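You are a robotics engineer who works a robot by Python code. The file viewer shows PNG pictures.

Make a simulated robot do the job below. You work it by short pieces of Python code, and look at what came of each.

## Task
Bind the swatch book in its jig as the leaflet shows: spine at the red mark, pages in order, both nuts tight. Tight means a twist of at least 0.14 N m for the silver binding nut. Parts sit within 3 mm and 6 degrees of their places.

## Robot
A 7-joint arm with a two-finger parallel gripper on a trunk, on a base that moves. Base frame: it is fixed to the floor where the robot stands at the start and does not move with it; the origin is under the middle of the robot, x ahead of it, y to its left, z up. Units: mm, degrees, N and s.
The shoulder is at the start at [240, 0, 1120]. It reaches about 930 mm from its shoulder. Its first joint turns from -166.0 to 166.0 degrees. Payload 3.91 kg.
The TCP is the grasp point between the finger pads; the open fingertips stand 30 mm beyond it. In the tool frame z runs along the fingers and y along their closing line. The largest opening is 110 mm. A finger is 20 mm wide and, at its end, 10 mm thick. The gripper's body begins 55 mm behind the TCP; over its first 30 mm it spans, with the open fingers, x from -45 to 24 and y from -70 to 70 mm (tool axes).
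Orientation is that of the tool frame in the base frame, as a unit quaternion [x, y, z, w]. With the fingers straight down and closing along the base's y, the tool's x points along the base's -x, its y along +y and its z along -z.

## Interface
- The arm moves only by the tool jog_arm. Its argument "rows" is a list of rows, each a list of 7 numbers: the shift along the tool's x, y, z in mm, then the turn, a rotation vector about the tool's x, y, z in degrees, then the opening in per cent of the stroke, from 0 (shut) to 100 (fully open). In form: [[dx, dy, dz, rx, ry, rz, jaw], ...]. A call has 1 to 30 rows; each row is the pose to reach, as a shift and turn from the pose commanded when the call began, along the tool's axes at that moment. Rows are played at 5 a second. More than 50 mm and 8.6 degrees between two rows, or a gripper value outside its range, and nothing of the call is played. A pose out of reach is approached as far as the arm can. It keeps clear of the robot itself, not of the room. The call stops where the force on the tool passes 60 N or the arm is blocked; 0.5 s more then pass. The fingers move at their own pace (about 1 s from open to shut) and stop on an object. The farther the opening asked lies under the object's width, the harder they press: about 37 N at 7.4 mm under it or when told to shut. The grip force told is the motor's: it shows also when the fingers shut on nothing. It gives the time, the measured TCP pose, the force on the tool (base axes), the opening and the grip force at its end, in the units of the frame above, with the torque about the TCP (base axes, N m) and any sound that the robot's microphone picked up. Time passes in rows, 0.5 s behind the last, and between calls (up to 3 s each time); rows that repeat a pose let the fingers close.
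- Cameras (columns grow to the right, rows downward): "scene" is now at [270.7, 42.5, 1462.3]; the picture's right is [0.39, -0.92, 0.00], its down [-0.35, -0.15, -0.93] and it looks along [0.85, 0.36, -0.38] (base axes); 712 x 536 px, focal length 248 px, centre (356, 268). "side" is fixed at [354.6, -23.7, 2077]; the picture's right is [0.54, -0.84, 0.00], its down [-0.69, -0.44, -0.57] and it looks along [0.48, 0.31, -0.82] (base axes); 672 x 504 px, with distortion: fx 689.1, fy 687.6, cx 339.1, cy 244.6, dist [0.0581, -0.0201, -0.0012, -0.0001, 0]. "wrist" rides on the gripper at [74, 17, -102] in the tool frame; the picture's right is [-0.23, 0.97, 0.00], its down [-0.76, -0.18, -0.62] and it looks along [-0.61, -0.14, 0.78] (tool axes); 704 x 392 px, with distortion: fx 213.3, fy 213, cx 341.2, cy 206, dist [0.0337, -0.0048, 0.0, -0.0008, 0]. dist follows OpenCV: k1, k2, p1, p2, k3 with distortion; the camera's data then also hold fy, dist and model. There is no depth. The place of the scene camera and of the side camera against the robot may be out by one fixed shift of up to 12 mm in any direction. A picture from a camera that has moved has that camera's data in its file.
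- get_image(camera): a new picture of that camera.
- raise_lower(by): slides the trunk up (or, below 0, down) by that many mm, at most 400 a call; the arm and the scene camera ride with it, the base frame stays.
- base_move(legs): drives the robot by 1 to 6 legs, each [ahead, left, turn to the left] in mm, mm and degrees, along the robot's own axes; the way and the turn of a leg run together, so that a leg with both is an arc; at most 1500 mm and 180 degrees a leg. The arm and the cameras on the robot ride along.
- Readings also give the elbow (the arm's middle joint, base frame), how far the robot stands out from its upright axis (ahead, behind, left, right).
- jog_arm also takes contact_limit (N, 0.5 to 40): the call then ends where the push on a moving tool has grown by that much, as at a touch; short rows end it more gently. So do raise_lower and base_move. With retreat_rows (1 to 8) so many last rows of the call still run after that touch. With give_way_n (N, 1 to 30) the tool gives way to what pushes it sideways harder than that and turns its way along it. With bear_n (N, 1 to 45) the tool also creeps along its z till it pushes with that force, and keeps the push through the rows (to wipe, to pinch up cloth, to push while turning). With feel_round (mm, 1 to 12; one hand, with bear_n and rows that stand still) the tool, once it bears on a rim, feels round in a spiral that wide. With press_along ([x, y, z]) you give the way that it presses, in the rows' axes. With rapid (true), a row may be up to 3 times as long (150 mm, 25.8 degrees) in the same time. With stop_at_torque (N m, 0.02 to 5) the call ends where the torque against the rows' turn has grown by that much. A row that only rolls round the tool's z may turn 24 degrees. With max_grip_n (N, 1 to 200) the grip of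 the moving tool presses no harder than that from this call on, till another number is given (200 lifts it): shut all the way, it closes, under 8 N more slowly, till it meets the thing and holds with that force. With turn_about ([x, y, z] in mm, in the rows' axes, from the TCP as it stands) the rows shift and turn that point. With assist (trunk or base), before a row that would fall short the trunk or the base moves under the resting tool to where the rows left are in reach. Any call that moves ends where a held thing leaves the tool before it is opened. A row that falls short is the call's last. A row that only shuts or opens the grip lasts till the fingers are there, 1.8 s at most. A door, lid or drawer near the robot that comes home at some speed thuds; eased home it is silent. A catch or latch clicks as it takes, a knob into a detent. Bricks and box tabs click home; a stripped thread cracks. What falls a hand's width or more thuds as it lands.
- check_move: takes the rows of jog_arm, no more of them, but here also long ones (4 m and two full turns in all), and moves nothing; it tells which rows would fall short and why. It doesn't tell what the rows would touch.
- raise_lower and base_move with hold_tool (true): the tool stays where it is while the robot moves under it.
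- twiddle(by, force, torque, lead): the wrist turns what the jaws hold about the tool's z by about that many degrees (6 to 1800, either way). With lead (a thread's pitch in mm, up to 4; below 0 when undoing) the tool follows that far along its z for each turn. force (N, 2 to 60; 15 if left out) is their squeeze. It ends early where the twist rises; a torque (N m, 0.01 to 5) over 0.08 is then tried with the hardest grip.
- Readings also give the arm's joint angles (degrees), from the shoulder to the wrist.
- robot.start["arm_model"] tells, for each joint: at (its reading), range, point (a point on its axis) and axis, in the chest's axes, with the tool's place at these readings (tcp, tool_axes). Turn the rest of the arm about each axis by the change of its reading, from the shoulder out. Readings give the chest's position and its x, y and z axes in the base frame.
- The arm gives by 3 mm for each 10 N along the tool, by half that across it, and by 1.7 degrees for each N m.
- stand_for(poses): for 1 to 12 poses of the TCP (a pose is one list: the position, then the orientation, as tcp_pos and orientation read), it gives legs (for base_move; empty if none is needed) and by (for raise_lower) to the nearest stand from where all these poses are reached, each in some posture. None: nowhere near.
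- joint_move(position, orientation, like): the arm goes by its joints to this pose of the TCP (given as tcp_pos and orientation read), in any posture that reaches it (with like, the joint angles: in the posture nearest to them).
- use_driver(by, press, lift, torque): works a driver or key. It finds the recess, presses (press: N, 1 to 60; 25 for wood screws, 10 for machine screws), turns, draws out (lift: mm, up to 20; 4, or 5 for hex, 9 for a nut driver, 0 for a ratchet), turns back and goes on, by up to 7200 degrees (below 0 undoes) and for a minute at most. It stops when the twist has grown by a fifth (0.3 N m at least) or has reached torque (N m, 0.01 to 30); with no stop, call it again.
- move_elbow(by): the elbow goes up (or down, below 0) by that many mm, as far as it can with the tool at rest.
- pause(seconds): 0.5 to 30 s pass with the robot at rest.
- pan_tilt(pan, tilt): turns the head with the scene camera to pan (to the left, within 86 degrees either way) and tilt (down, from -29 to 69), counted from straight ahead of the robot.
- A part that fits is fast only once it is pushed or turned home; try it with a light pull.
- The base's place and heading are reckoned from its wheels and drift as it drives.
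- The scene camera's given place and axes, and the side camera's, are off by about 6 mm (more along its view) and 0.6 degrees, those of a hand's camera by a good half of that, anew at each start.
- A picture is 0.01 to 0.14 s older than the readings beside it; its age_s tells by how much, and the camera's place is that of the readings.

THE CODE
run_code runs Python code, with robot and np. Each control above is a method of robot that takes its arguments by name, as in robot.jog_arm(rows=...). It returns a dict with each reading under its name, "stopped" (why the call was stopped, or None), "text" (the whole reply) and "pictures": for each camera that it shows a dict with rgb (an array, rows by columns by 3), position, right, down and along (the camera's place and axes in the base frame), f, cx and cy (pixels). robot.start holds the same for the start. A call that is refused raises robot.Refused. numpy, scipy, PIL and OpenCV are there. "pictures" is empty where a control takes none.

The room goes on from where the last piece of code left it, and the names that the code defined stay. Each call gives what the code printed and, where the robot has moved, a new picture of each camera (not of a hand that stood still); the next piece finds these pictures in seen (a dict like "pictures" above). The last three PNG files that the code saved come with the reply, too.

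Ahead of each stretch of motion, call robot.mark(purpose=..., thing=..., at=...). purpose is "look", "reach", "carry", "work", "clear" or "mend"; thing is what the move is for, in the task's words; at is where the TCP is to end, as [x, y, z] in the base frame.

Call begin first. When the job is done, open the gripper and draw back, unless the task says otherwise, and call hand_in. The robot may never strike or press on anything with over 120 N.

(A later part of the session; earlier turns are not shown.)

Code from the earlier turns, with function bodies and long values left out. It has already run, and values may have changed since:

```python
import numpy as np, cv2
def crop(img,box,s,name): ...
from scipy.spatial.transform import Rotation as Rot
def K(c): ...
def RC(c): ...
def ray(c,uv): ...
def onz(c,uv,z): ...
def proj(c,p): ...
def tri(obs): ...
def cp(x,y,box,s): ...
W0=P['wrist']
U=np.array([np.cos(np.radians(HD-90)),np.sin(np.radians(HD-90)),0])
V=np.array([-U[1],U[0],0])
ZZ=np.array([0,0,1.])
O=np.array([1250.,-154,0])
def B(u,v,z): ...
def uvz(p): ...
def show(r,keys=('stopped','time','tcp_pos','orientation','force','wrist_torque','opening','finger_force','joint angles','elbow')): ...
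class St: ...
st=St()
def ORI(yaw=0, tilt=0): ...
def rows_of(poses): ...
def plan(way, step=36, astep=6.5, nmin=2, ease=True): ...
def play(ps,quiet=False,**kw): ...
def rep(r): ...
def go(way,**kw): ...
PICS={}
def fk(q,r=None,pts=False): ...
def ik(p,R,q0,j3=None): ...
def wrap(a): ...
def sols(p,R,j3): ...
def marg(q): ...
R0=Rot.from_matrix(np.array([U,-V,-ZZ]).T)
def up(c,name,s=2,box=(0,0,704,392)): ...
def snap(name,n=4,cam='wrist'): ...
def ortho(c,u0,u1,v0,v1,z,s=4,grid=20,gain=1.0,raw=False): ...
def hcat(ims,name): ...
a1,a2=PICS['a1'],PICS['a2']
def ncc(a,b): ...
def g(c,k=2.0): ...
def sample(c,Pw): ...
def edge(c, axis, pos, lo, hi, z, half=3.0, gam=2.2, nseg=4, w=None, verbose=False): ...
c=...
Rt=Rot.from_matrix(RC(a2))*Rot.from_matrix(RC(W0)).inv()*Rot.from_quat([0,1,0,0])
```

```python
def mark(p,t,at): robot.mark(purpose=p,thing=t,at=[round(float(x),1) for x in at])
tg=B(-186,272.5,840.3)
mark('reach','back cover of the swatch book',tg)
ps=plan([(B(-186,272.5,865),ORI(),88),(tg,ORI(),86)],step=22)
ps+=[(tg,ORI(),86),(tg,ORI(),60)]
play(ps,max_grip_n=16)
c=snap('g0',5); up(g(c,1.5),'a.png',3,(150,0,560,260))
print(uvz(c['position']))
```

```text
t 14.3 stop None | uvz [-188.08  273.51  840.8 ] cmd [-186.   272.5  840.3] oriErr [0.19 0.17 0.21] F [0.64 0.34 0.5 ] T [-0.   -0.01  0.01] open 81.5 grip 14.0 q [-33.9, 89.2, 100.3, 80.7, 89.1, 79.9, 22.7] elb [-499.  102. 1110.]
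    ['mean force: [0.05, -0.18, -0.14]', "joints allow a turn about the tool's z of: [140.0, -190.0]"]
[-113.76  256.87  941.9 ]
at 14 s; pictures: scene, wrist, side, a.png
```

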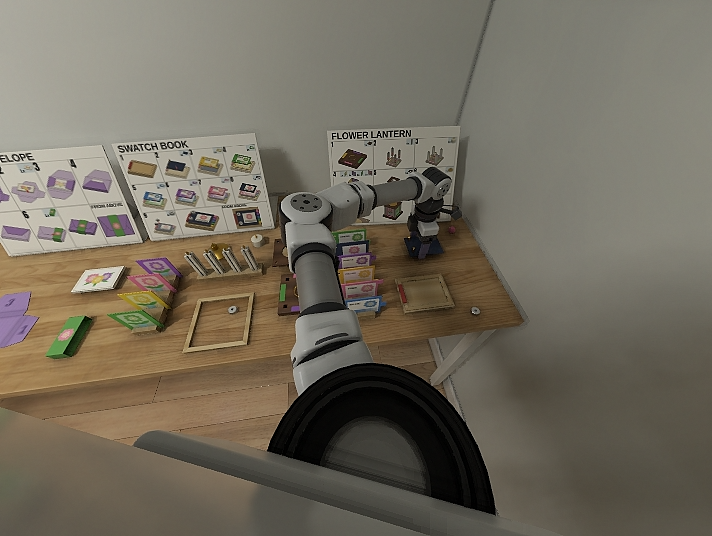

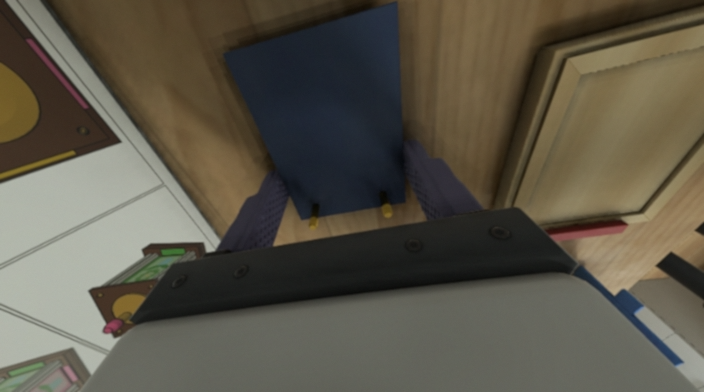

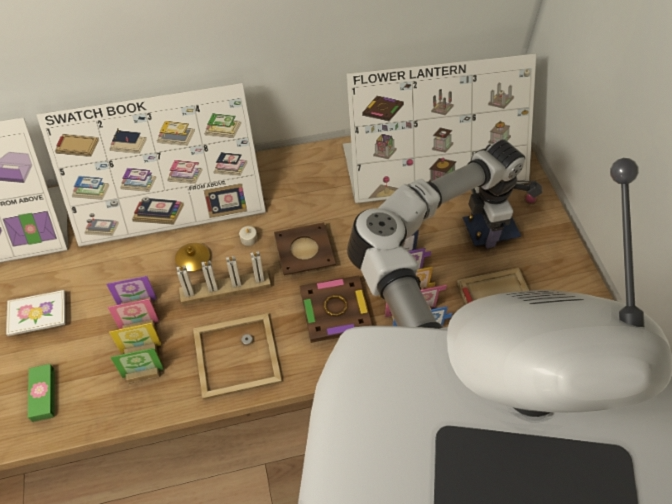

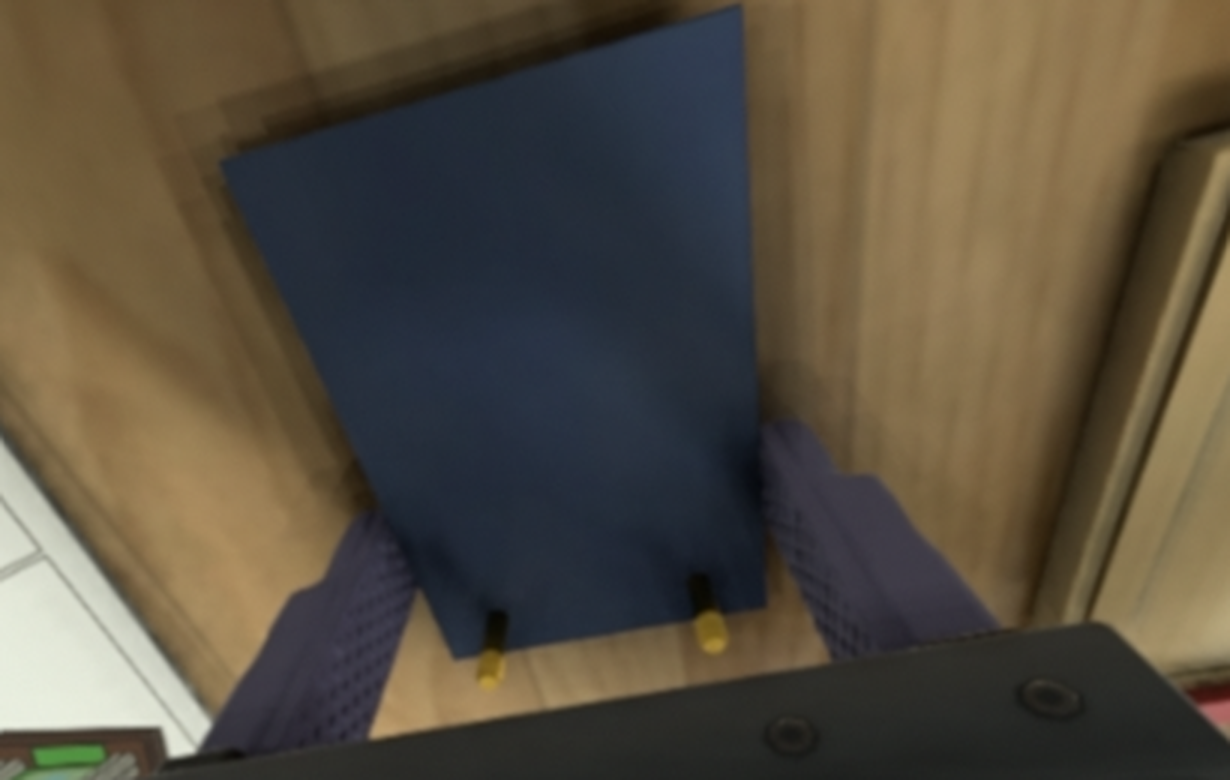

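```python
CAMR=Rot.from_quat([0,1,0,0]).inv()*Rot.from_matrix(RC(W0)); CAMP=np.array([74,16.7,-102.])
def toolpose(c):
    Rt=Rot.from_matrix(RC(c))*CAMR.inv(); return np.array(c['position'])-Rt.apply(CAMP),Rt
def setpose(c,p,R):
    d=dict(c);M=(R*CAMR).as_matrix();d['position']=np.array(p)+R.apply(CAMP);d['right'],d['down'],d['along']=M.T;return d
def inhand(c): return setpose(c,B(0,0,0),R0)
def sync(c):
    st.p,st.R=toolpose(c)
def pp(c):
    p,R=toolpose(c);return uvz(p),np.degrees((R*R0.inv()).as_rotvec())@np.array([U,V,ZZ]).T
def f2(x): return tuple(float(a) for a in x)
g0=PICS['g0'];print(pp(g0)); h=inhand(g0)
for z in (-24,-25):
  print(z,'far',f2(edge(h,'v',40,25,72,z)),'near',f2(edge(h,'v',-42,25,72,z)),'left',f2(edge(h,'u',-32,-15,15,z)),'right',f2(edge(h,'u',78,-35,35,z)))
z=815.9
print('far',f2(edge(g0,'v',313,-165,-115,z)),'near',f2(edge(g0,'v',231,-165,-115,z)),'left',f2(edge(g0,'u',-219,258,288,z)),'right',f2(edge(g0,'u',-109.5,236,308,z)))
hcat([ortho(h,-70,90,-70,70,-24.5,s=6,grid=10,gain=1.6)],'a.png')
```

```text
(array([-188.03,  273.41,  840.07]), array([-0.  ,  0.13,  0.11]))
-24 far (40.22, -0.0) near (-42.02, -0.2) left (-31.04, -0.17) right (78.8, -0.43)
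-25 far (40.67, 0.01) near (-42.22, -0.19) left (-31.88, -0.15) right (78.84, -0.42)
far (313.74, 0.08) near (231.47, -0.06) left (-219.33, -0.05) right (-109.31, -0.36)
at 14 s; pictures: a.png
```

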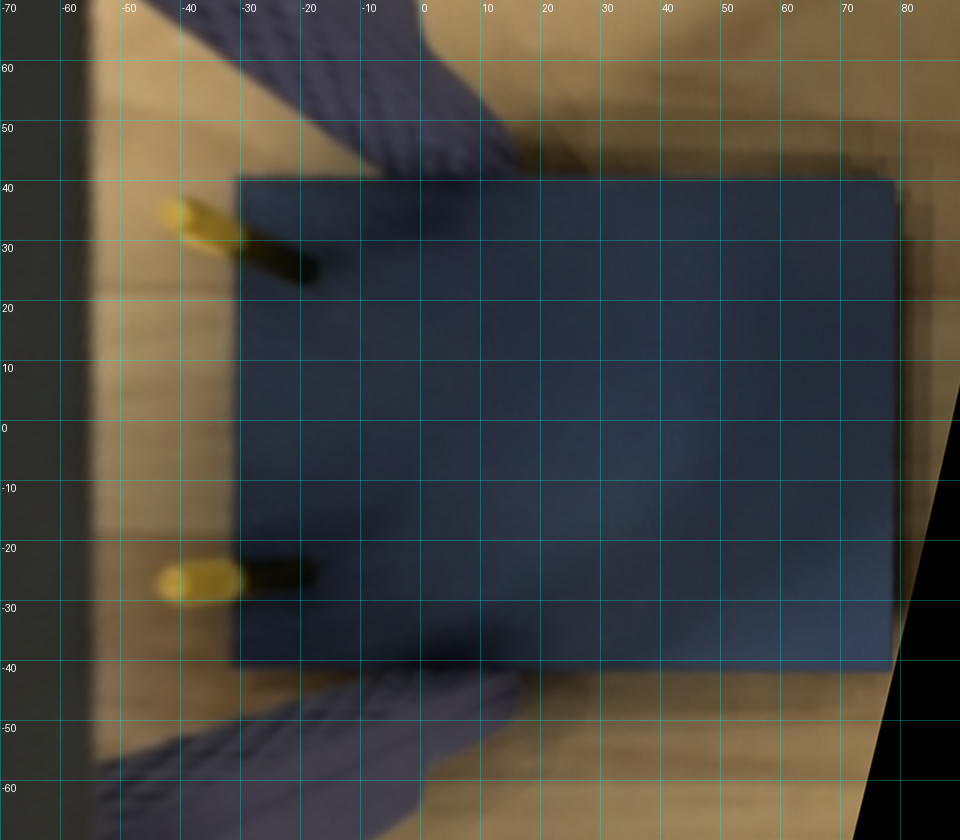

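```python
sync(g0)
mark('carry','back cover into the jig',B(-238.1,103.05,843))
go([(B(-189,270,862),ORI(),60),(B(-213,190,875),ORI(),60),(B(-237,108,866),ORI(),60),(B(-238.1,103.05,850),ORI(),60)],step=24)
c=snap('j0',5);print(pp(c)); h=inhand(c);z=-24
print(z,'far',f2(edge(h,'v',40,25,72,z)),'near',f2(edge(h,'v',-42,25,72,z)),'left',f2(edge(h,'u',-32,-15,15,z)),'right',f2(edge(h,'u',78,-35,35,z)))
ortho(c,-300,-130,35,175,815.7,s=6,grid=10,gain=1.6).save('a.png')
sc=snap('sc2',5,'scene'); sd=snap('sd2',5,'side')
hcat([ortho(sc,-300,-60,180,380,810,s=3,gain=1.3),ortho(sd,-300,-60,180,380,810,s=3,gain=1.3),ortho(c,-300,-60,180,380,810,s=3,gain=1.6)],'b.png')
```

```text
t 17.2 stop None | uvz [-236.8   103.71  851.  ] cmd [-238.1   103.05  850.  ] oriErr [-0.11  0.04 -0.05] F [-0.49  0.36 -0.8 ] T [0.04 0.01 0.  ] open 81.5 grip 14.1 q [-48.8, 92.2, 101.8, 120.0, 94.0, 78.6, -1.6] elb [-589.   80. 1131.]
    ["joints allow a turn about the tool's z of: [170.0, -170.0]"]
(array([-237.2 ,  102.54,  852.39]), array([-0.06, -0.15, -0.11]))
-24 far (40.27, -0.24) near (-41.99, -0.09) left (-32.57, 0.03) right (79.22, -1.9)
at 17 s; pictures: scene, wrist, side, a.png
```

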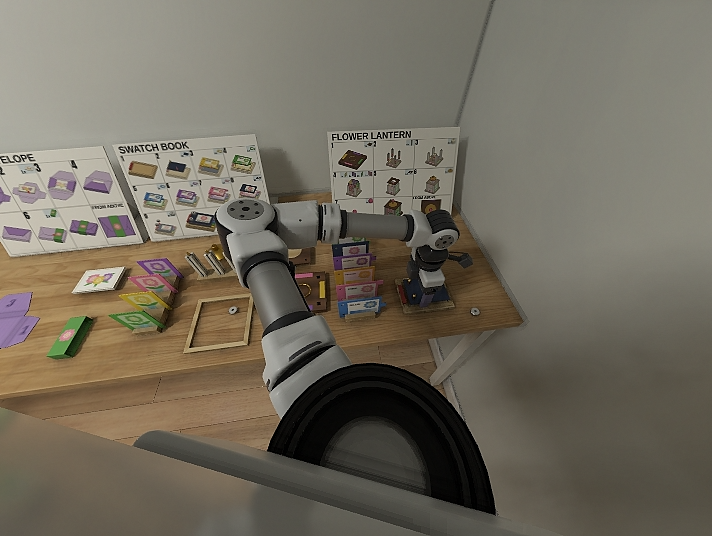

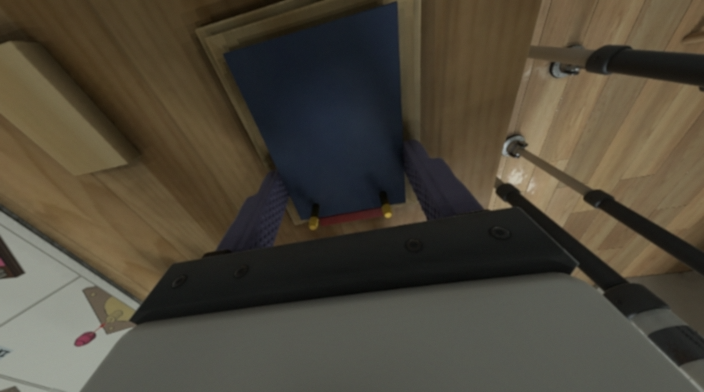

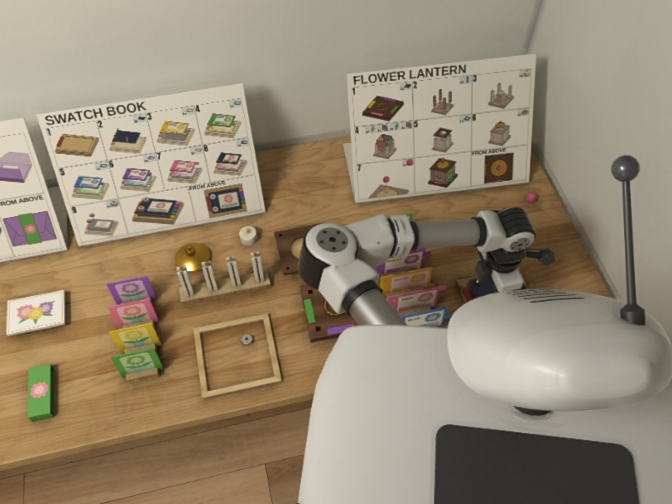

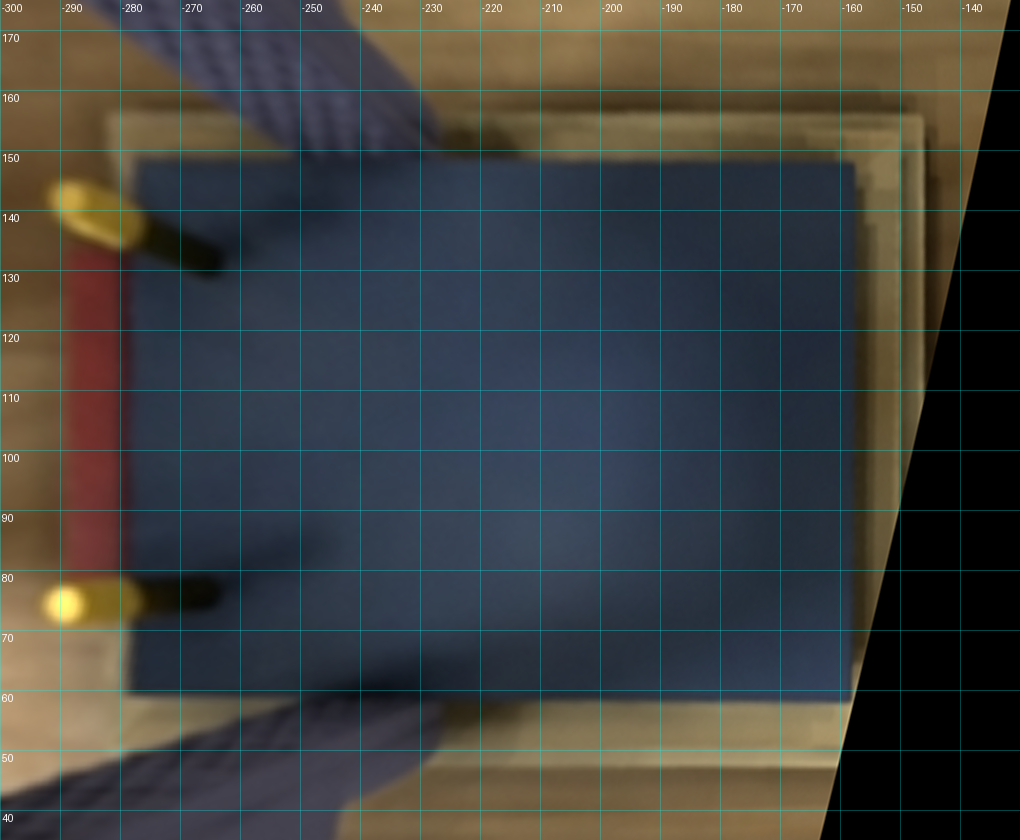

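```python
j0=PICS['j0']
def jigedges(c,z=812,du=0,dv=0,pr=True,half=2.2):
    far=edge(c,'v',158+dv,-212+du,-150+du,z,half=half,w=[-1,-1,-1]); near=edge(c,'v',46+dv,-222+du,-165+du,z,half=half,w=[1,1,1])
    right=edge(c,'u',-145+du,115+dv,154+dv,z,half=half,w=[-1,-1,-1],nseg=3); left=edge(c,'u',-285+du,150.5+dv,156+dv,z,half=half,w=[1,1,1],nseg=1)
    if pr: print('far',f2(far),'near',f2(near),'right',f2(right),'left',f2(left))
    return far,near,right,left
for c in (a1,a2,j0): jigedges(c)
sc,sd=PICS['sc2'],PICS['sd2']
hcat([ortho(sc,-300,-60,180,380,812,s=2.5,gain=1.3),ortho(sd,-300,-60,180,380,812,s=2.5,gain=1.3),ortho(j0,-300,-60,180,380,812,s=2.5,gain=1.6)],'b.png')
```

```text
far (157.56, 0.05) near (46.44, -0.57) right (-144.43, 0.19) left (-283.92, 0.0)
far (157.53, 0.02) near (45.83, -0.04) right (-144.19, 0.03) left (-283.52, 0.0)
far (157.84, 0.02) near (46.24, -0.01) right (-145.6, -0.06) left (-284.96, 0.0)
at 17 s; pictures: b.png
```

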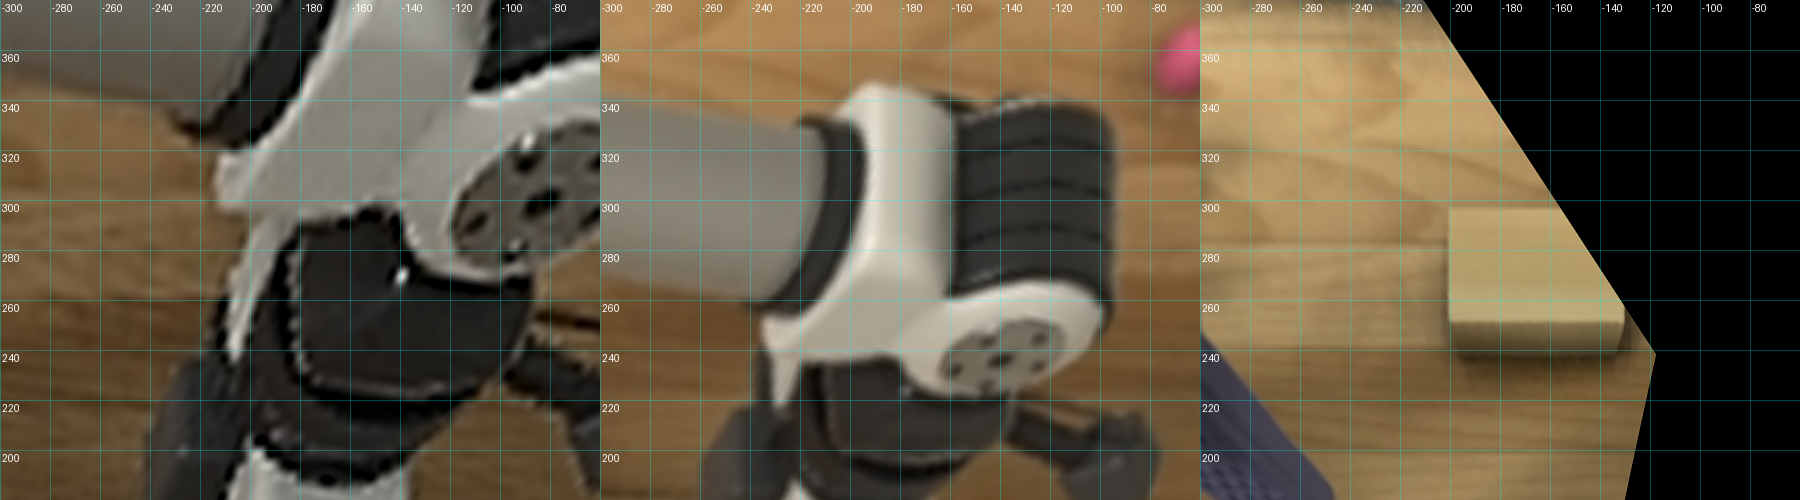

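```python
def rel(du=0,dv=0,dz=0,dyaw=0,jaw=None):
    return (st.p+du*U+dv*V+dz*ZZ,Rot.from_rotvec(np.radians(dyaw)*ZZ)*st.R,st.jaw if jaw is None else jaw)
ps=[rel(-1.9,.35,-2,.1)]+[rel(-1.9,.35,-d,.1) for d in (4,5.5,7,8,9,10,11)]
r=play(ps,contact_limit=4)
c=snap('j1',5);print(pp(c)); h=inhand(c);z=-24
print(z,'far',f2(edge(h,'v',40,25,72,z)),'near',f2(edge(h,'v',-42,25,72,z)),'right',f2(edge(h,'u',78,-35,35,z)))
jigedges(c)
ortho(c,-300,-130,35,175,815.7,s=6,grid=10,gain=1.6).save('a.png')
```

```text
t 18.8 stop stopped in row 6: the force on the tool changed by as much as was asked; the commanded pose now lies on the row's line, as far along as the tool got | uvz [-239.56  103.97  845.2 ] cmd [-239.56  103.97  845.2 ] oriErr [0. 0. 0.] F [-0.29 -0.56  0.5 ] T [0.07 0.03 0.  ] open 81.5 grip 14.1 q [-49.1, 91.8, 102.6, 120.0, 94.8, 78.1, -1.5] elb [-594.   80. 1127.]
    ["joints allow a turn about the tool's z of: [170.0, -170.0]", "stopped in row 6: the force on the tool changed by as much as was asked; the commanded pose now lies on the row's line, as far along as the tool got"]
(array([-239.89,  103.48,  844.56]), array([ 0.07, -0.05, -0.18]))
-24 far (40.49, 1.19) near (-42.08, 0.03) right (79.23, -1.95)
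far (157.94, -0.13) near (47.22, -0.2) right (-145.62, -0.3) left (-283.73, 0.0)
at 19 s; pictures: scene, wrist, side, a.png
```

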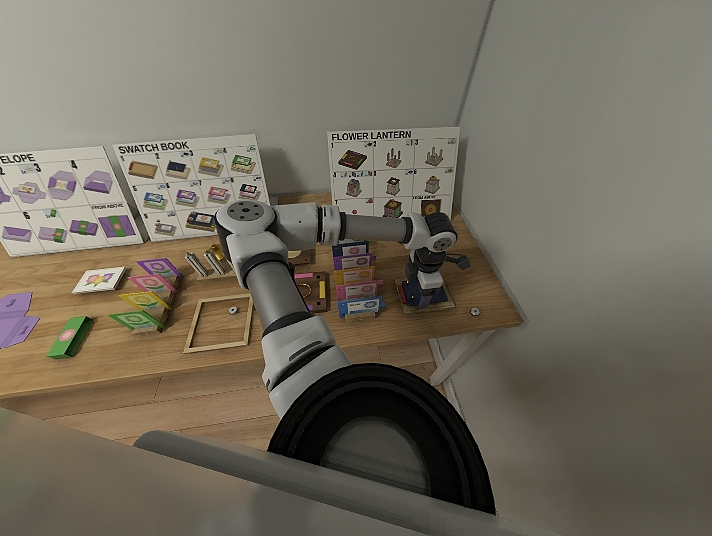

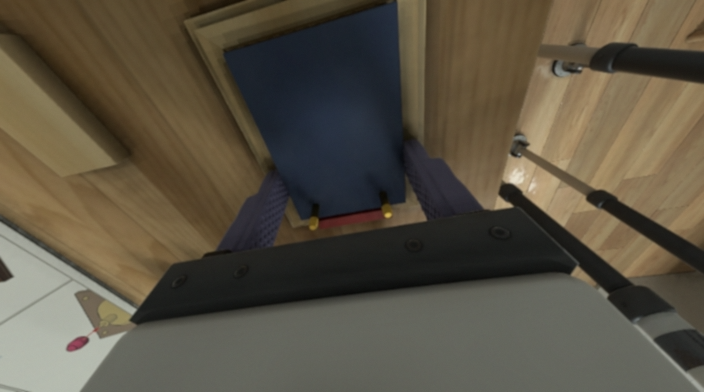

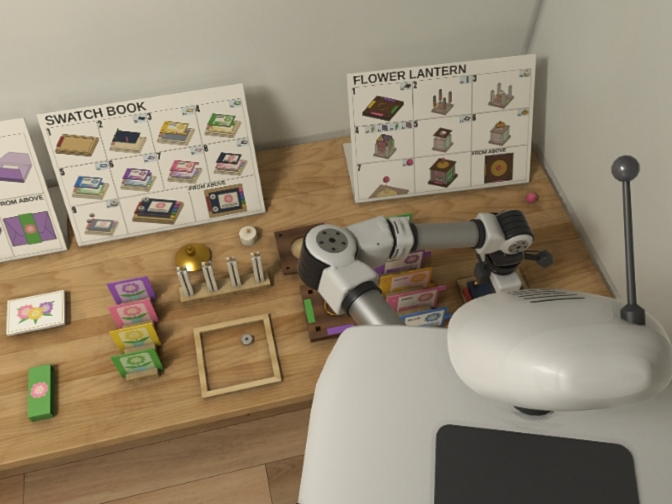

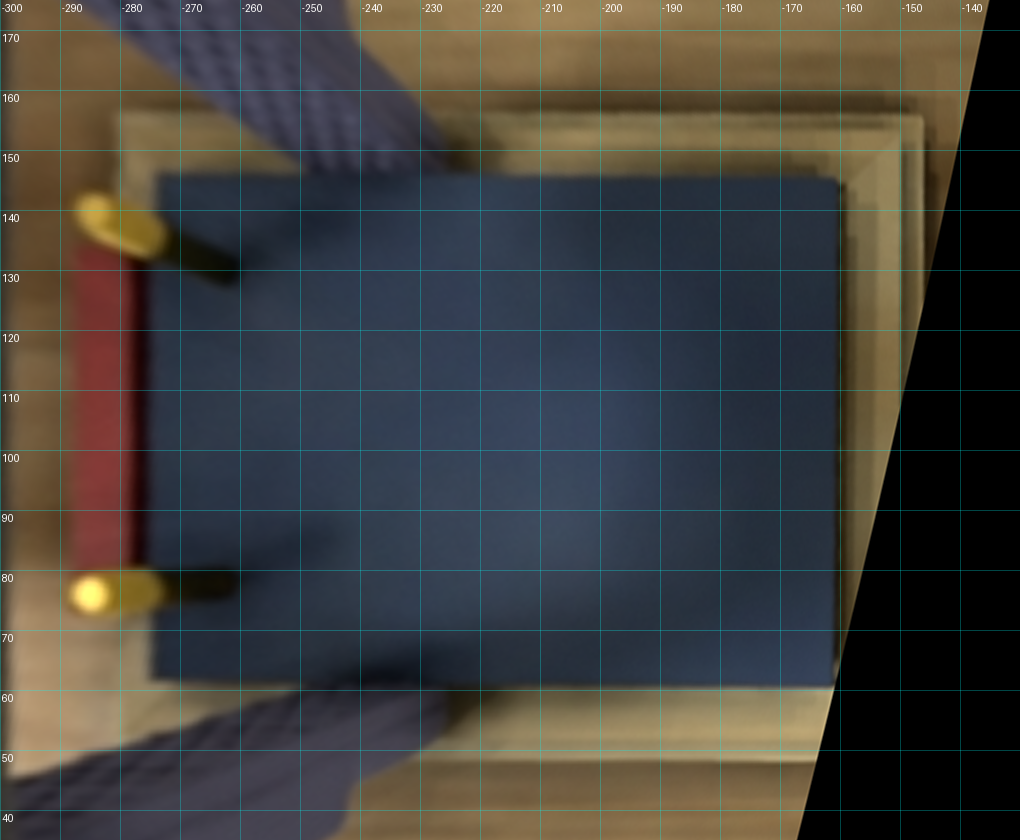

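```python
ps=[rel(.8,.1,0,.1),rel(.8,.1,0,.1),rel(.8,.1,0,.1,jaw=80)]
r=play(ps)
c=snap('j2',5);print(pp(c)); jigedges(c)
ortho(c,-300,-130,35,175,815.7,s=6,grid=10,gain=1.6).save('a.png')
```

```text
t 19.9 stop None | uvz [-238.85  104.24  844.2 ] cmd [-238.76  104.07  845.2 ] oriErr [ 0.   0.  -0.1] F [ 1.27 -0.45 -0.2 ] T [ 0.04 -0.01 -0.01] open 88.3 grip 0.0 q [-48.9, 91.8, 102.6, 120.0, 94.8, 78.2, -1.6] elb [-590.   77. 1127.]
    ['mean force: [-0.25, -0.01, 0.01]', "joints allow a turn about the tool's z of: [170.0, -170.0]"]
(array([-238.99,  103.67,  845.13]), array([ 0.01, -0.06, -0.04]))
far (158.64, 0.09) near (47.4, 0.16) right (-145.5, -0.1) left (-283.94, 0.0)
at 20 s; pictures: scene, wrist, side, a.png
```

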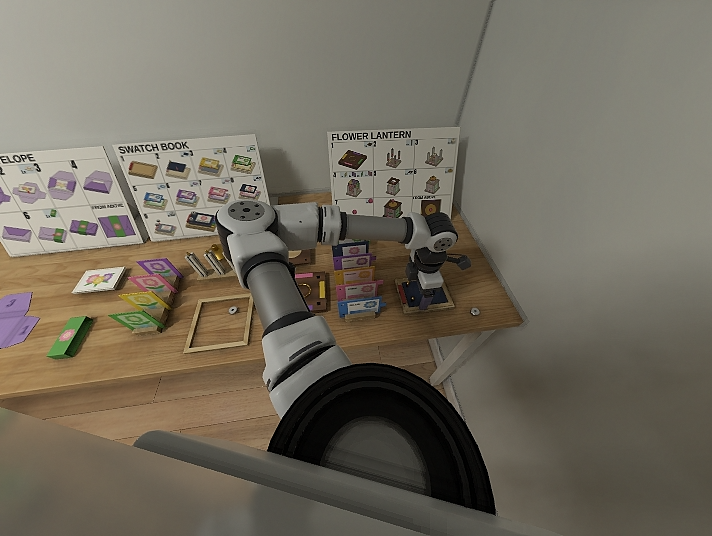

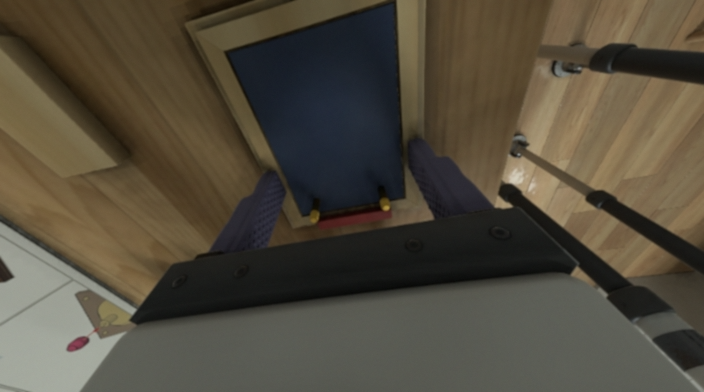

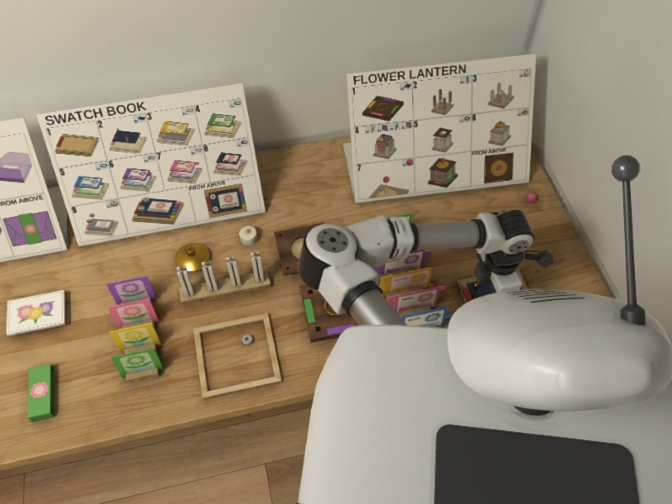

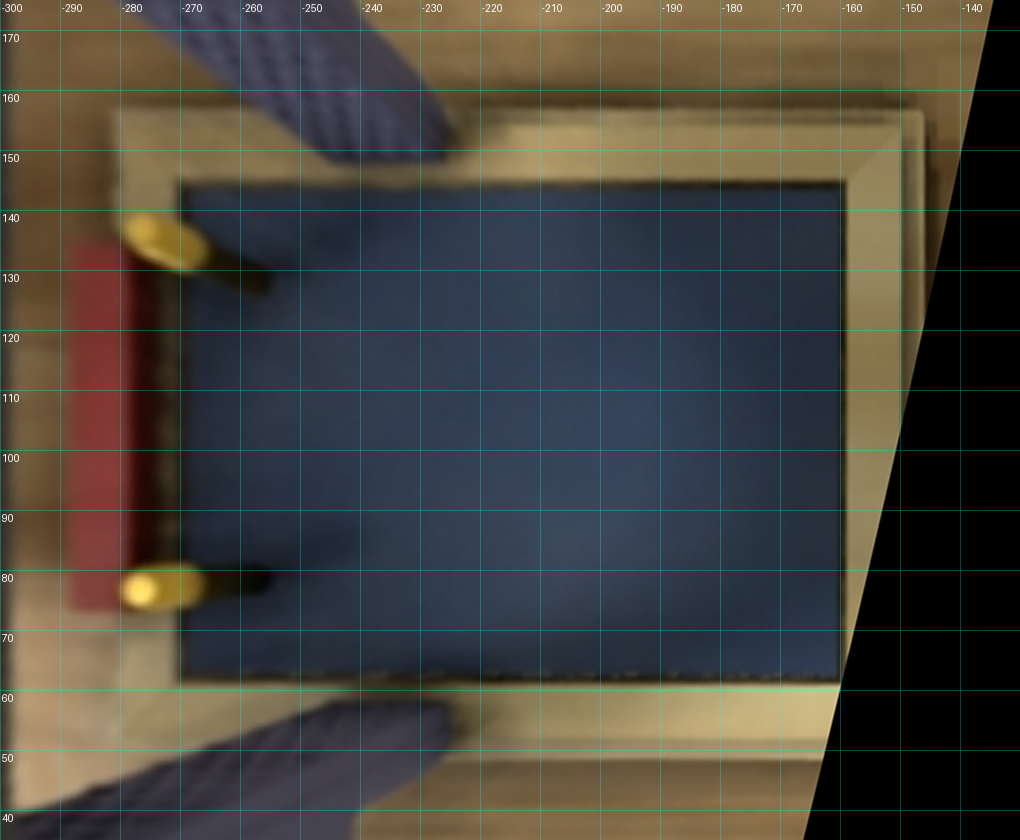

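```python
way=[(B(-241,105,880),ORI(),78),(B(-320,128,945),ORI(),50),(B(-428,159.5,948),ORI(),22)]
ps=plan(way,step=32);ck=robot.check_move(rows=rows_of(ps))['text'];print(ck)
if 'every row is in reach' in ck:
    mark('reach','yellow page',B(-428,159.5,905))
    play(ps); c=snap('r0',6);print(pp(c)); up(g(c,1.3),'a.png',2.4,(60,0,640,280))
    ortho(c,-520,-320,20,340,887,s=3.4,grid=10,gain=1.4).save('b.png')
```

```text
every row is in reach
t 23.1 stop None | uvz [-427.27  159.72  946.1 ] cmd [-428.   159.5  948. ] oriErr [-0.04 -0.11 -0.05] F [ 0.71  0.41 -0.5 ] T [-0.   -0.01  0.02] open 58.2 grip 0.1 q [-78.3, 98.4, 90.0, 121.1, 82.7, 85.6, 27.0] elb [-731.  -36. 1174.]
    ["joints allow a turn about the tool's z of: [140.0, -200.0]"]
(array([-428.27,  158.87,  945.72]), array([-0.01, -0.21,  0.23]))
at 25 s; pictures: scene, wrist, side, a.png, b.png
```

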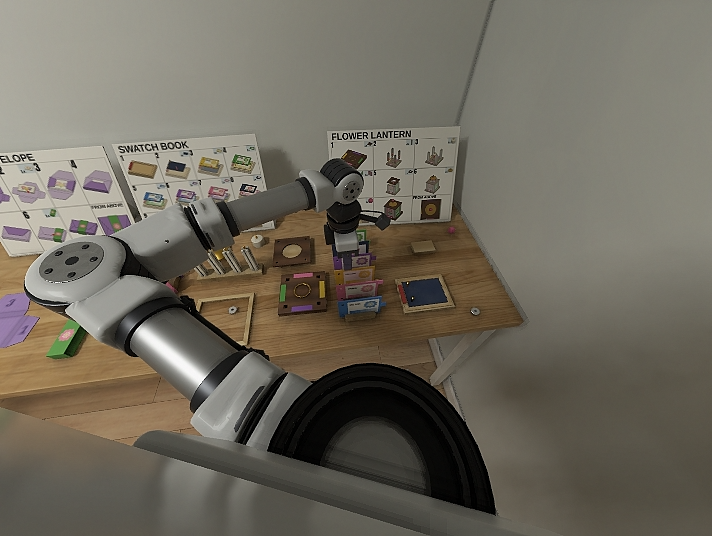

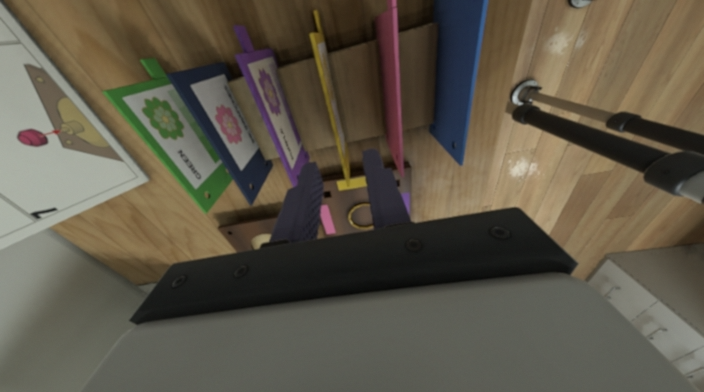

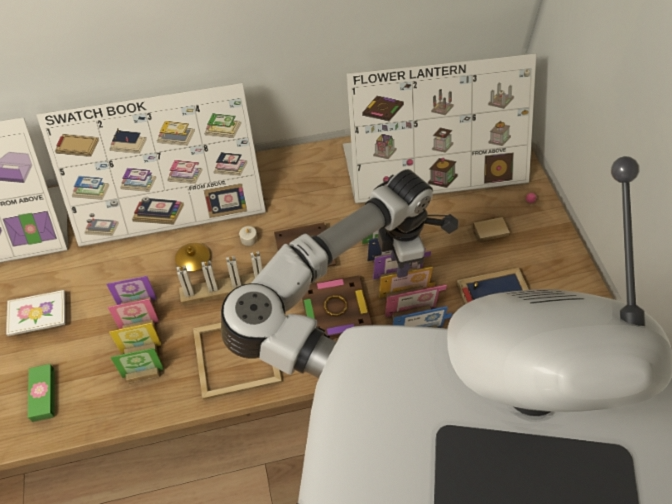

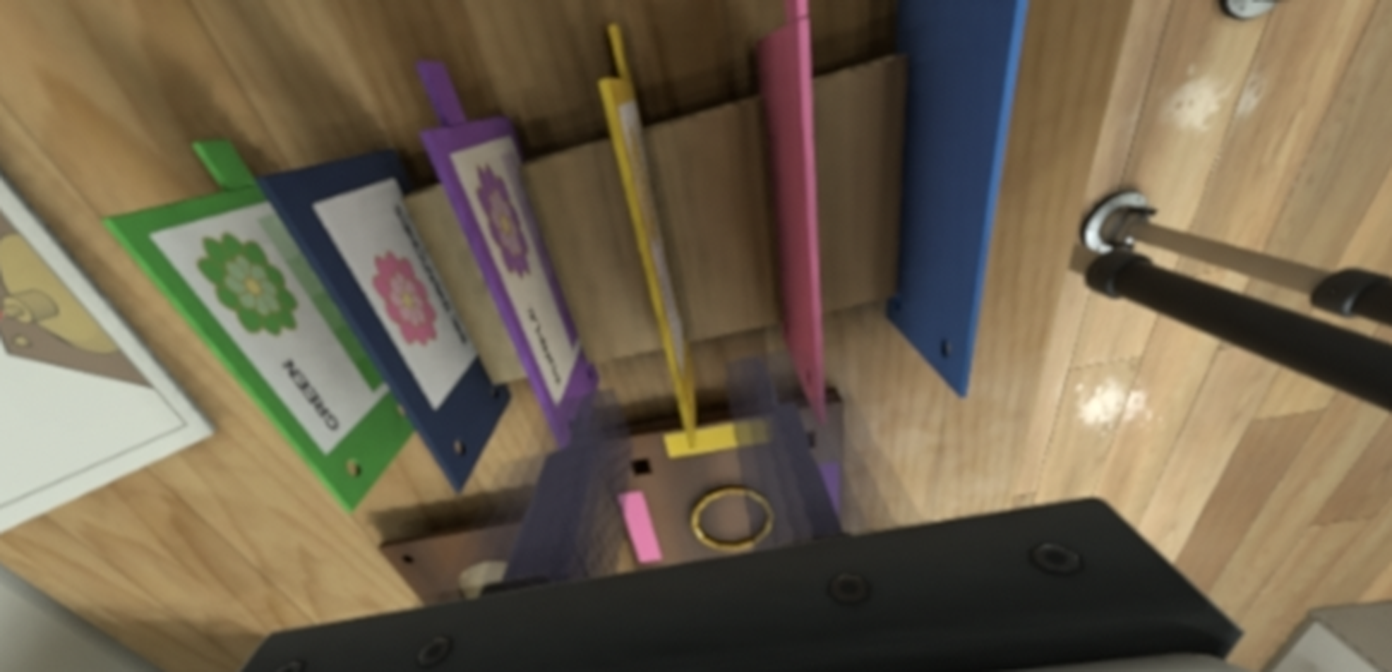

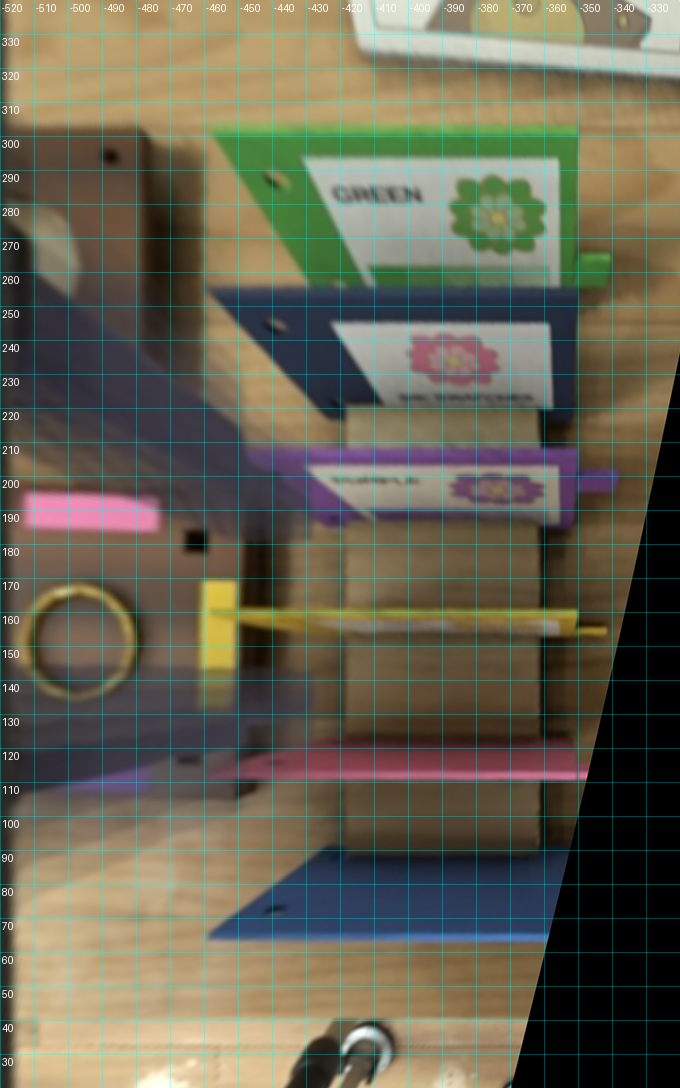

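```python
r0=snap('r0',6); print(pp(r0))
obs={'knob':[(a1,(55.5/2-.25,180/2-.25)),(a2,(222/2-.25,158/2-.25))],
'cornerA':[(a1,(182/2,226/2)),(a2,(378/2,233/2))],
'cornerB':[(a1,(44/2,261/2)),(a2,(188/2,293/2))],
'cornerC':[(a1,(80/2,100/2)),(a2,(258/2,22/2))],
'cross':[(a1,(59/2,329/2)),(a2,(213/2,397/2))],
'crossb':[(a1,(231/2,273/2)),(a2,(424/2,298/2))],
'knob6':[(a1,(180/2,405/2)),(a2,(358/2,492/2))],
'lid5':[(a1,(46/2,464/2)),(a2,(190/2,608/2))]}
PTS=[]
for k,o in obs.items():
    p,e=tri(o);PTS.append(uvz(p));print(k,uvz(p),e)
PTS=np.array(PTS);A=np.c_[np.ones(len(PTS)),PTS[:,0]+180,PTS[:,2]-800];LF=np.linalg.lstsq(A,PTS[:,1],rcond=None)[0];print('leaflet v =',LF,A@LF-PTS[:,1])
h=inhand(r0)
for uv in [(131,321),(577,264),(172,264),(518,208),(140,324),(570,272)]:
    print(uv,[uvz(onz(h,uv,z)).round() for z in (55,65,75)])
hcat([ortho(h,-40,40,-40,40,-30,s=8,grid=10,gain=1.6),ortho(r0,-475,-330,90,230,887,s=6,grid=10,gain=1.4)],'a.png')
```

```text
(array([-428.27,  158.87,  945.72]), array([-0.01, -0.21,  0.23]))
knob [-99.53 412.51 842.29] [[0.0, 0.0], [-0.0, -0.0]]
cornerA [-135.43  394.47  818.47] [[0.0, 0.0], [-0.0, -0.1]]
cornerB [-134.17  448.98  857.2 ] [[-0.2, 0.7], [0.3, -1.2]]
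cornerC [-67.86 391.24 813.62] [[-0.6, -0.6], [0.8, 1.0]]
cross [-166.3   446.12  883.28] [[-0.1, 0.1], [0.1, -0.1]]
crossb [-168.53  397.59  812.51] [[-0.0, -0.3], [-0.0, 0.4]]
knob6 [-230.46  438.94  878.27] [[0.3, -0.2], [-0.3, 0.4]]
lid5 [-227.22  471.54  931.55] [[0.5, -0.2], [-0.6, 0.4]]
leaflet v = [386.17   0.02   0.7 ] [  5.01   5.58 -21.63   6.7   -1.03  -2.38   1.38   6.37]
(131, 321) [array([ -7., 103.,  55.]), array([10., 77., 65.]), array([27., 52., 75.])]
(577, 264) [array([ -6., -82.,  55.]), array([ 11., -68.,  65.]), array([ 28., -54.,  75.])]
(172, 264) [array([26., 55., 55.]), array([36., 40., 65.]), array([46., 25., 75.])]
(518, 208) [array([ 26., -56.,  55.]), array([ 36., -48.,  65.]), array([ 46., -39.,  75.])]
(140, 324) [array([-11., 101.,  55.]), array([ 7., 76., 65.]), array([25., 51., 75.])]
(570, 272) [array([-11., -82.,  55.]), array([  7., -68.,  65.]), array([ 25., -54.,  75.])]
at 25 s; pictures: a.png
```

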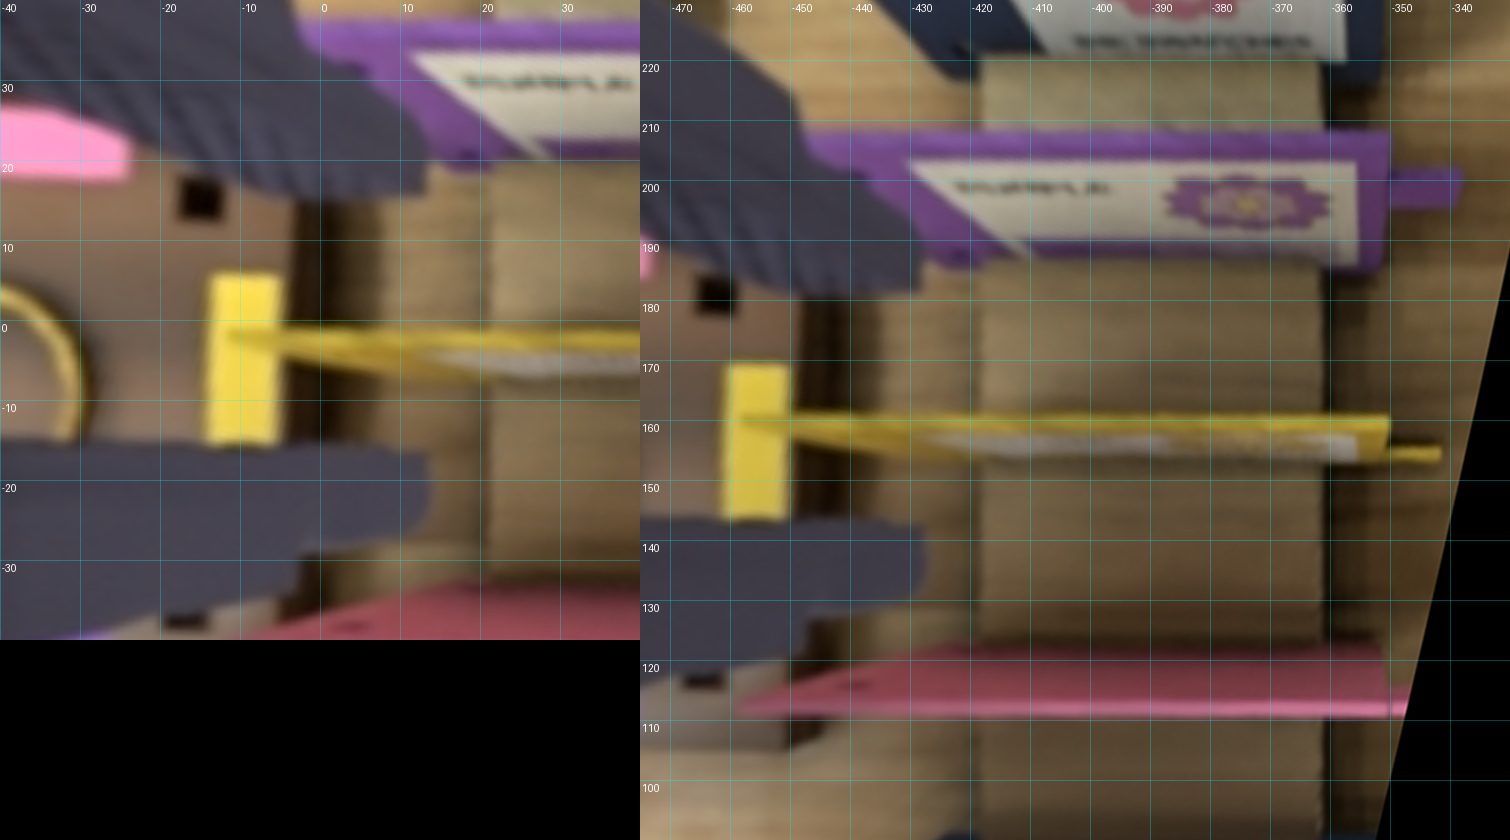

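```python
r=st.r
# commanded pose is about 2 mm above the last reading; aim by the picture
tg=B(-429,161.0,896); Rg=ORI(-.2)
ps=plan([(tg,Rg,14)],step=18)+[(tg,Rg,14),(tg,Rg,0)]
play(ps,max_grip_n=25)
c=snap('p0',4);print(pp(c)); h=inhand(c)
hcat([ortho(h,-50,100,-50,50,-9,s=6,grid=10,gain=1.5)],'a.png')
```

```text
t 27.2 stop None | uvz [-427.61  160.22  894.7 ] cmd [-429.  161.  896.] oriErr [-0.04 -0.11  0.15] F [ 0.51  0.77 -1.3 ] T [ 0.02 -0.01 -0.03] open 1.6 grip 37.4 q [-77.5, 95.1, 96.3, 121.0, 88.8, 82.0, 26.6] elb [-733.  -29. 1152.]
    ['mean force: [0.08, 0.01, -0.05]', "joints allow a turn about the tool's z of: [140.0, -200.0]"]
(array([-428.49,  159.34,  896.3 ]), array([-0.04, -0.15, -0.13]))
at 27 s; pictures: scene, wrist, side, a.png
```

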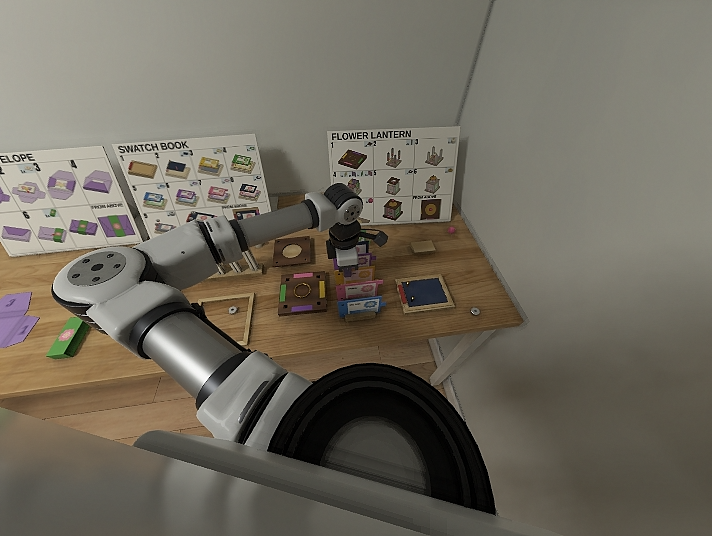

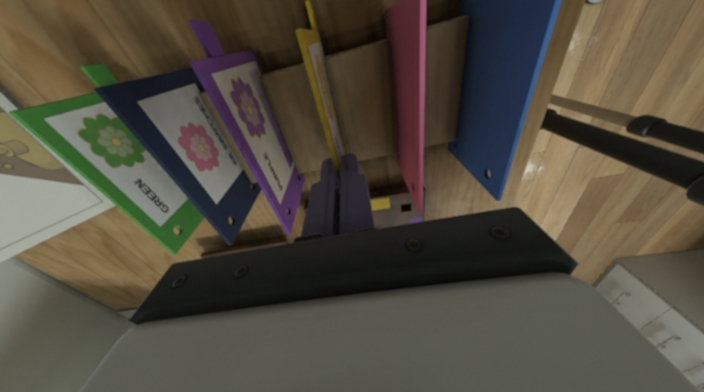

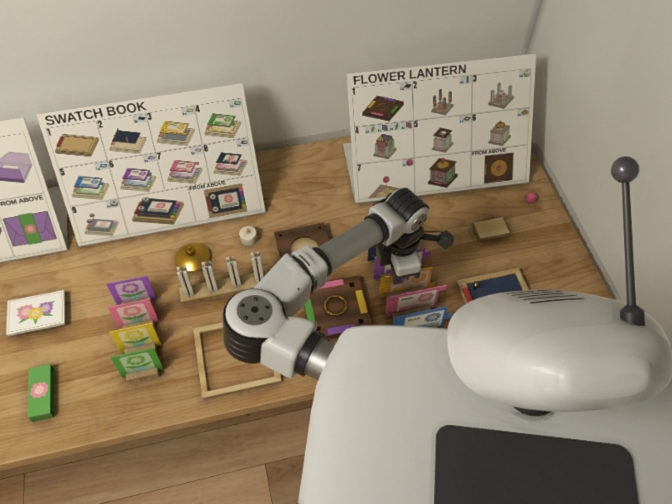

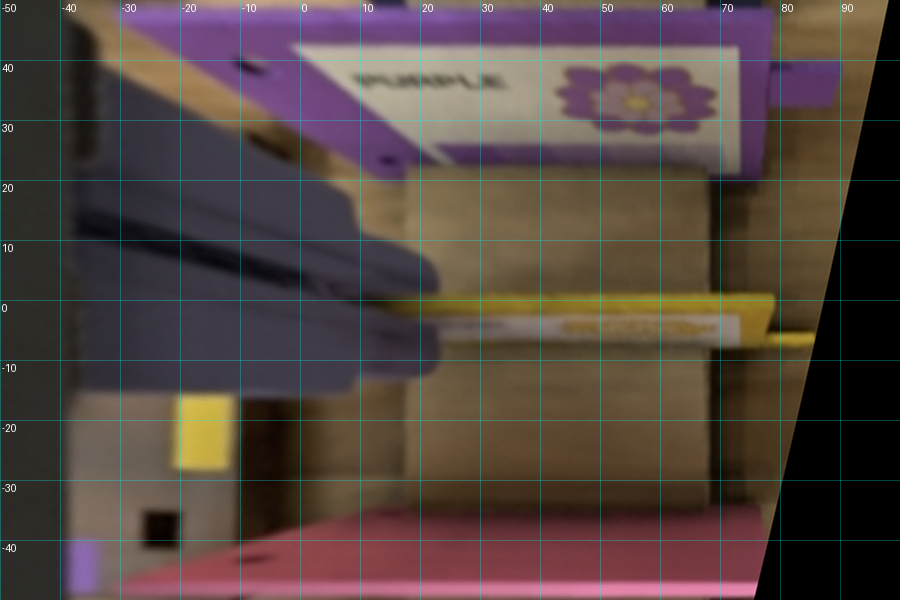

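```python
PHI=35
def dirs(phi):
    a=np.radians(phi); return np.array([np.sin(a),np.cos(a)]),np.array([np.cos(a),-np.sin(a)])   # up the tool, pad's outward normal (v,z)
UL=-188.0
def laypose(dz=0):
    t,n=dirs(PHI); x=np.array([256.5,813.3+dz])+91*t-1.0*n
    return (B(UL,*x),ORI(0,PHI),0)
def carry_way():
    u,v,z=uvz(st.p); L=laypose(3); lu,lv,lz=uvz(L[0])
    return [(B(u,v,z+22),st.R,0),(B(u+25,v,z+43),st.R,0),(B(-298,v,z+46),ORI(0,0),0),(B(-225,v+(lv-v)*.62,lz+34),ORI(0,PHI*.68),0),L]
ps=plan(carry_way(),step=26,astep=5.5);print(len(ps));ck=robot.check_move(rows=rows_of(ps))['text'];print(ck)
print(np.array([[*uvz(p[0]),np.degrees((p[1]*R0.inv()).magnitude())] for p in ps]).round())
if 'every row is in reach' in ck:
    mark('carry','yellow page onto the block, to take it by its edges',laypose()[0])
    play(ps); c=snap('l0',4);print(pp(c)); up(g(c,1.4),'a.png',2.4,(60,0,640,280))
```

```text
16
would fall short: row 16 (row 16: joint 6 at its end (1 is at the shoulder); short by 4.0 mm and 1.0 degrees; no clear posture reaches the last pose from here; it does with the base 100.0 mm ahead and 0.0 to the left; it does with the tool turned by [22.0, -21.0, 0.0] degrees about the base axes; with assist the robot looks for a place from which the rows are in reach)
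[[-429.  161.  908.    0.]
 [-425.  161.  927.    0.]
 [-402.  161.  939.    0.]
 [-378.  161.  940.    0.]
 [-351.  161.  941.    0.]
 [-325.  161.  942.    0.]
 [-302.  161.  942.    0.]
 [-283.  166.  941.    4.]
 [-267.  182.  939.    9.]
 [-252.  206.  935.   14.]
 [-238.  231.  931.   19.]
 [-225.  253.  925.   24.]
 [-212.  271.  917.   28.]
 [-199.  290.  905.   31.]
 [-191.  302.  896.   34.]
 [-188.  308.  891.   35.]]
at 27 s; pictures: scene, wrist, side
```

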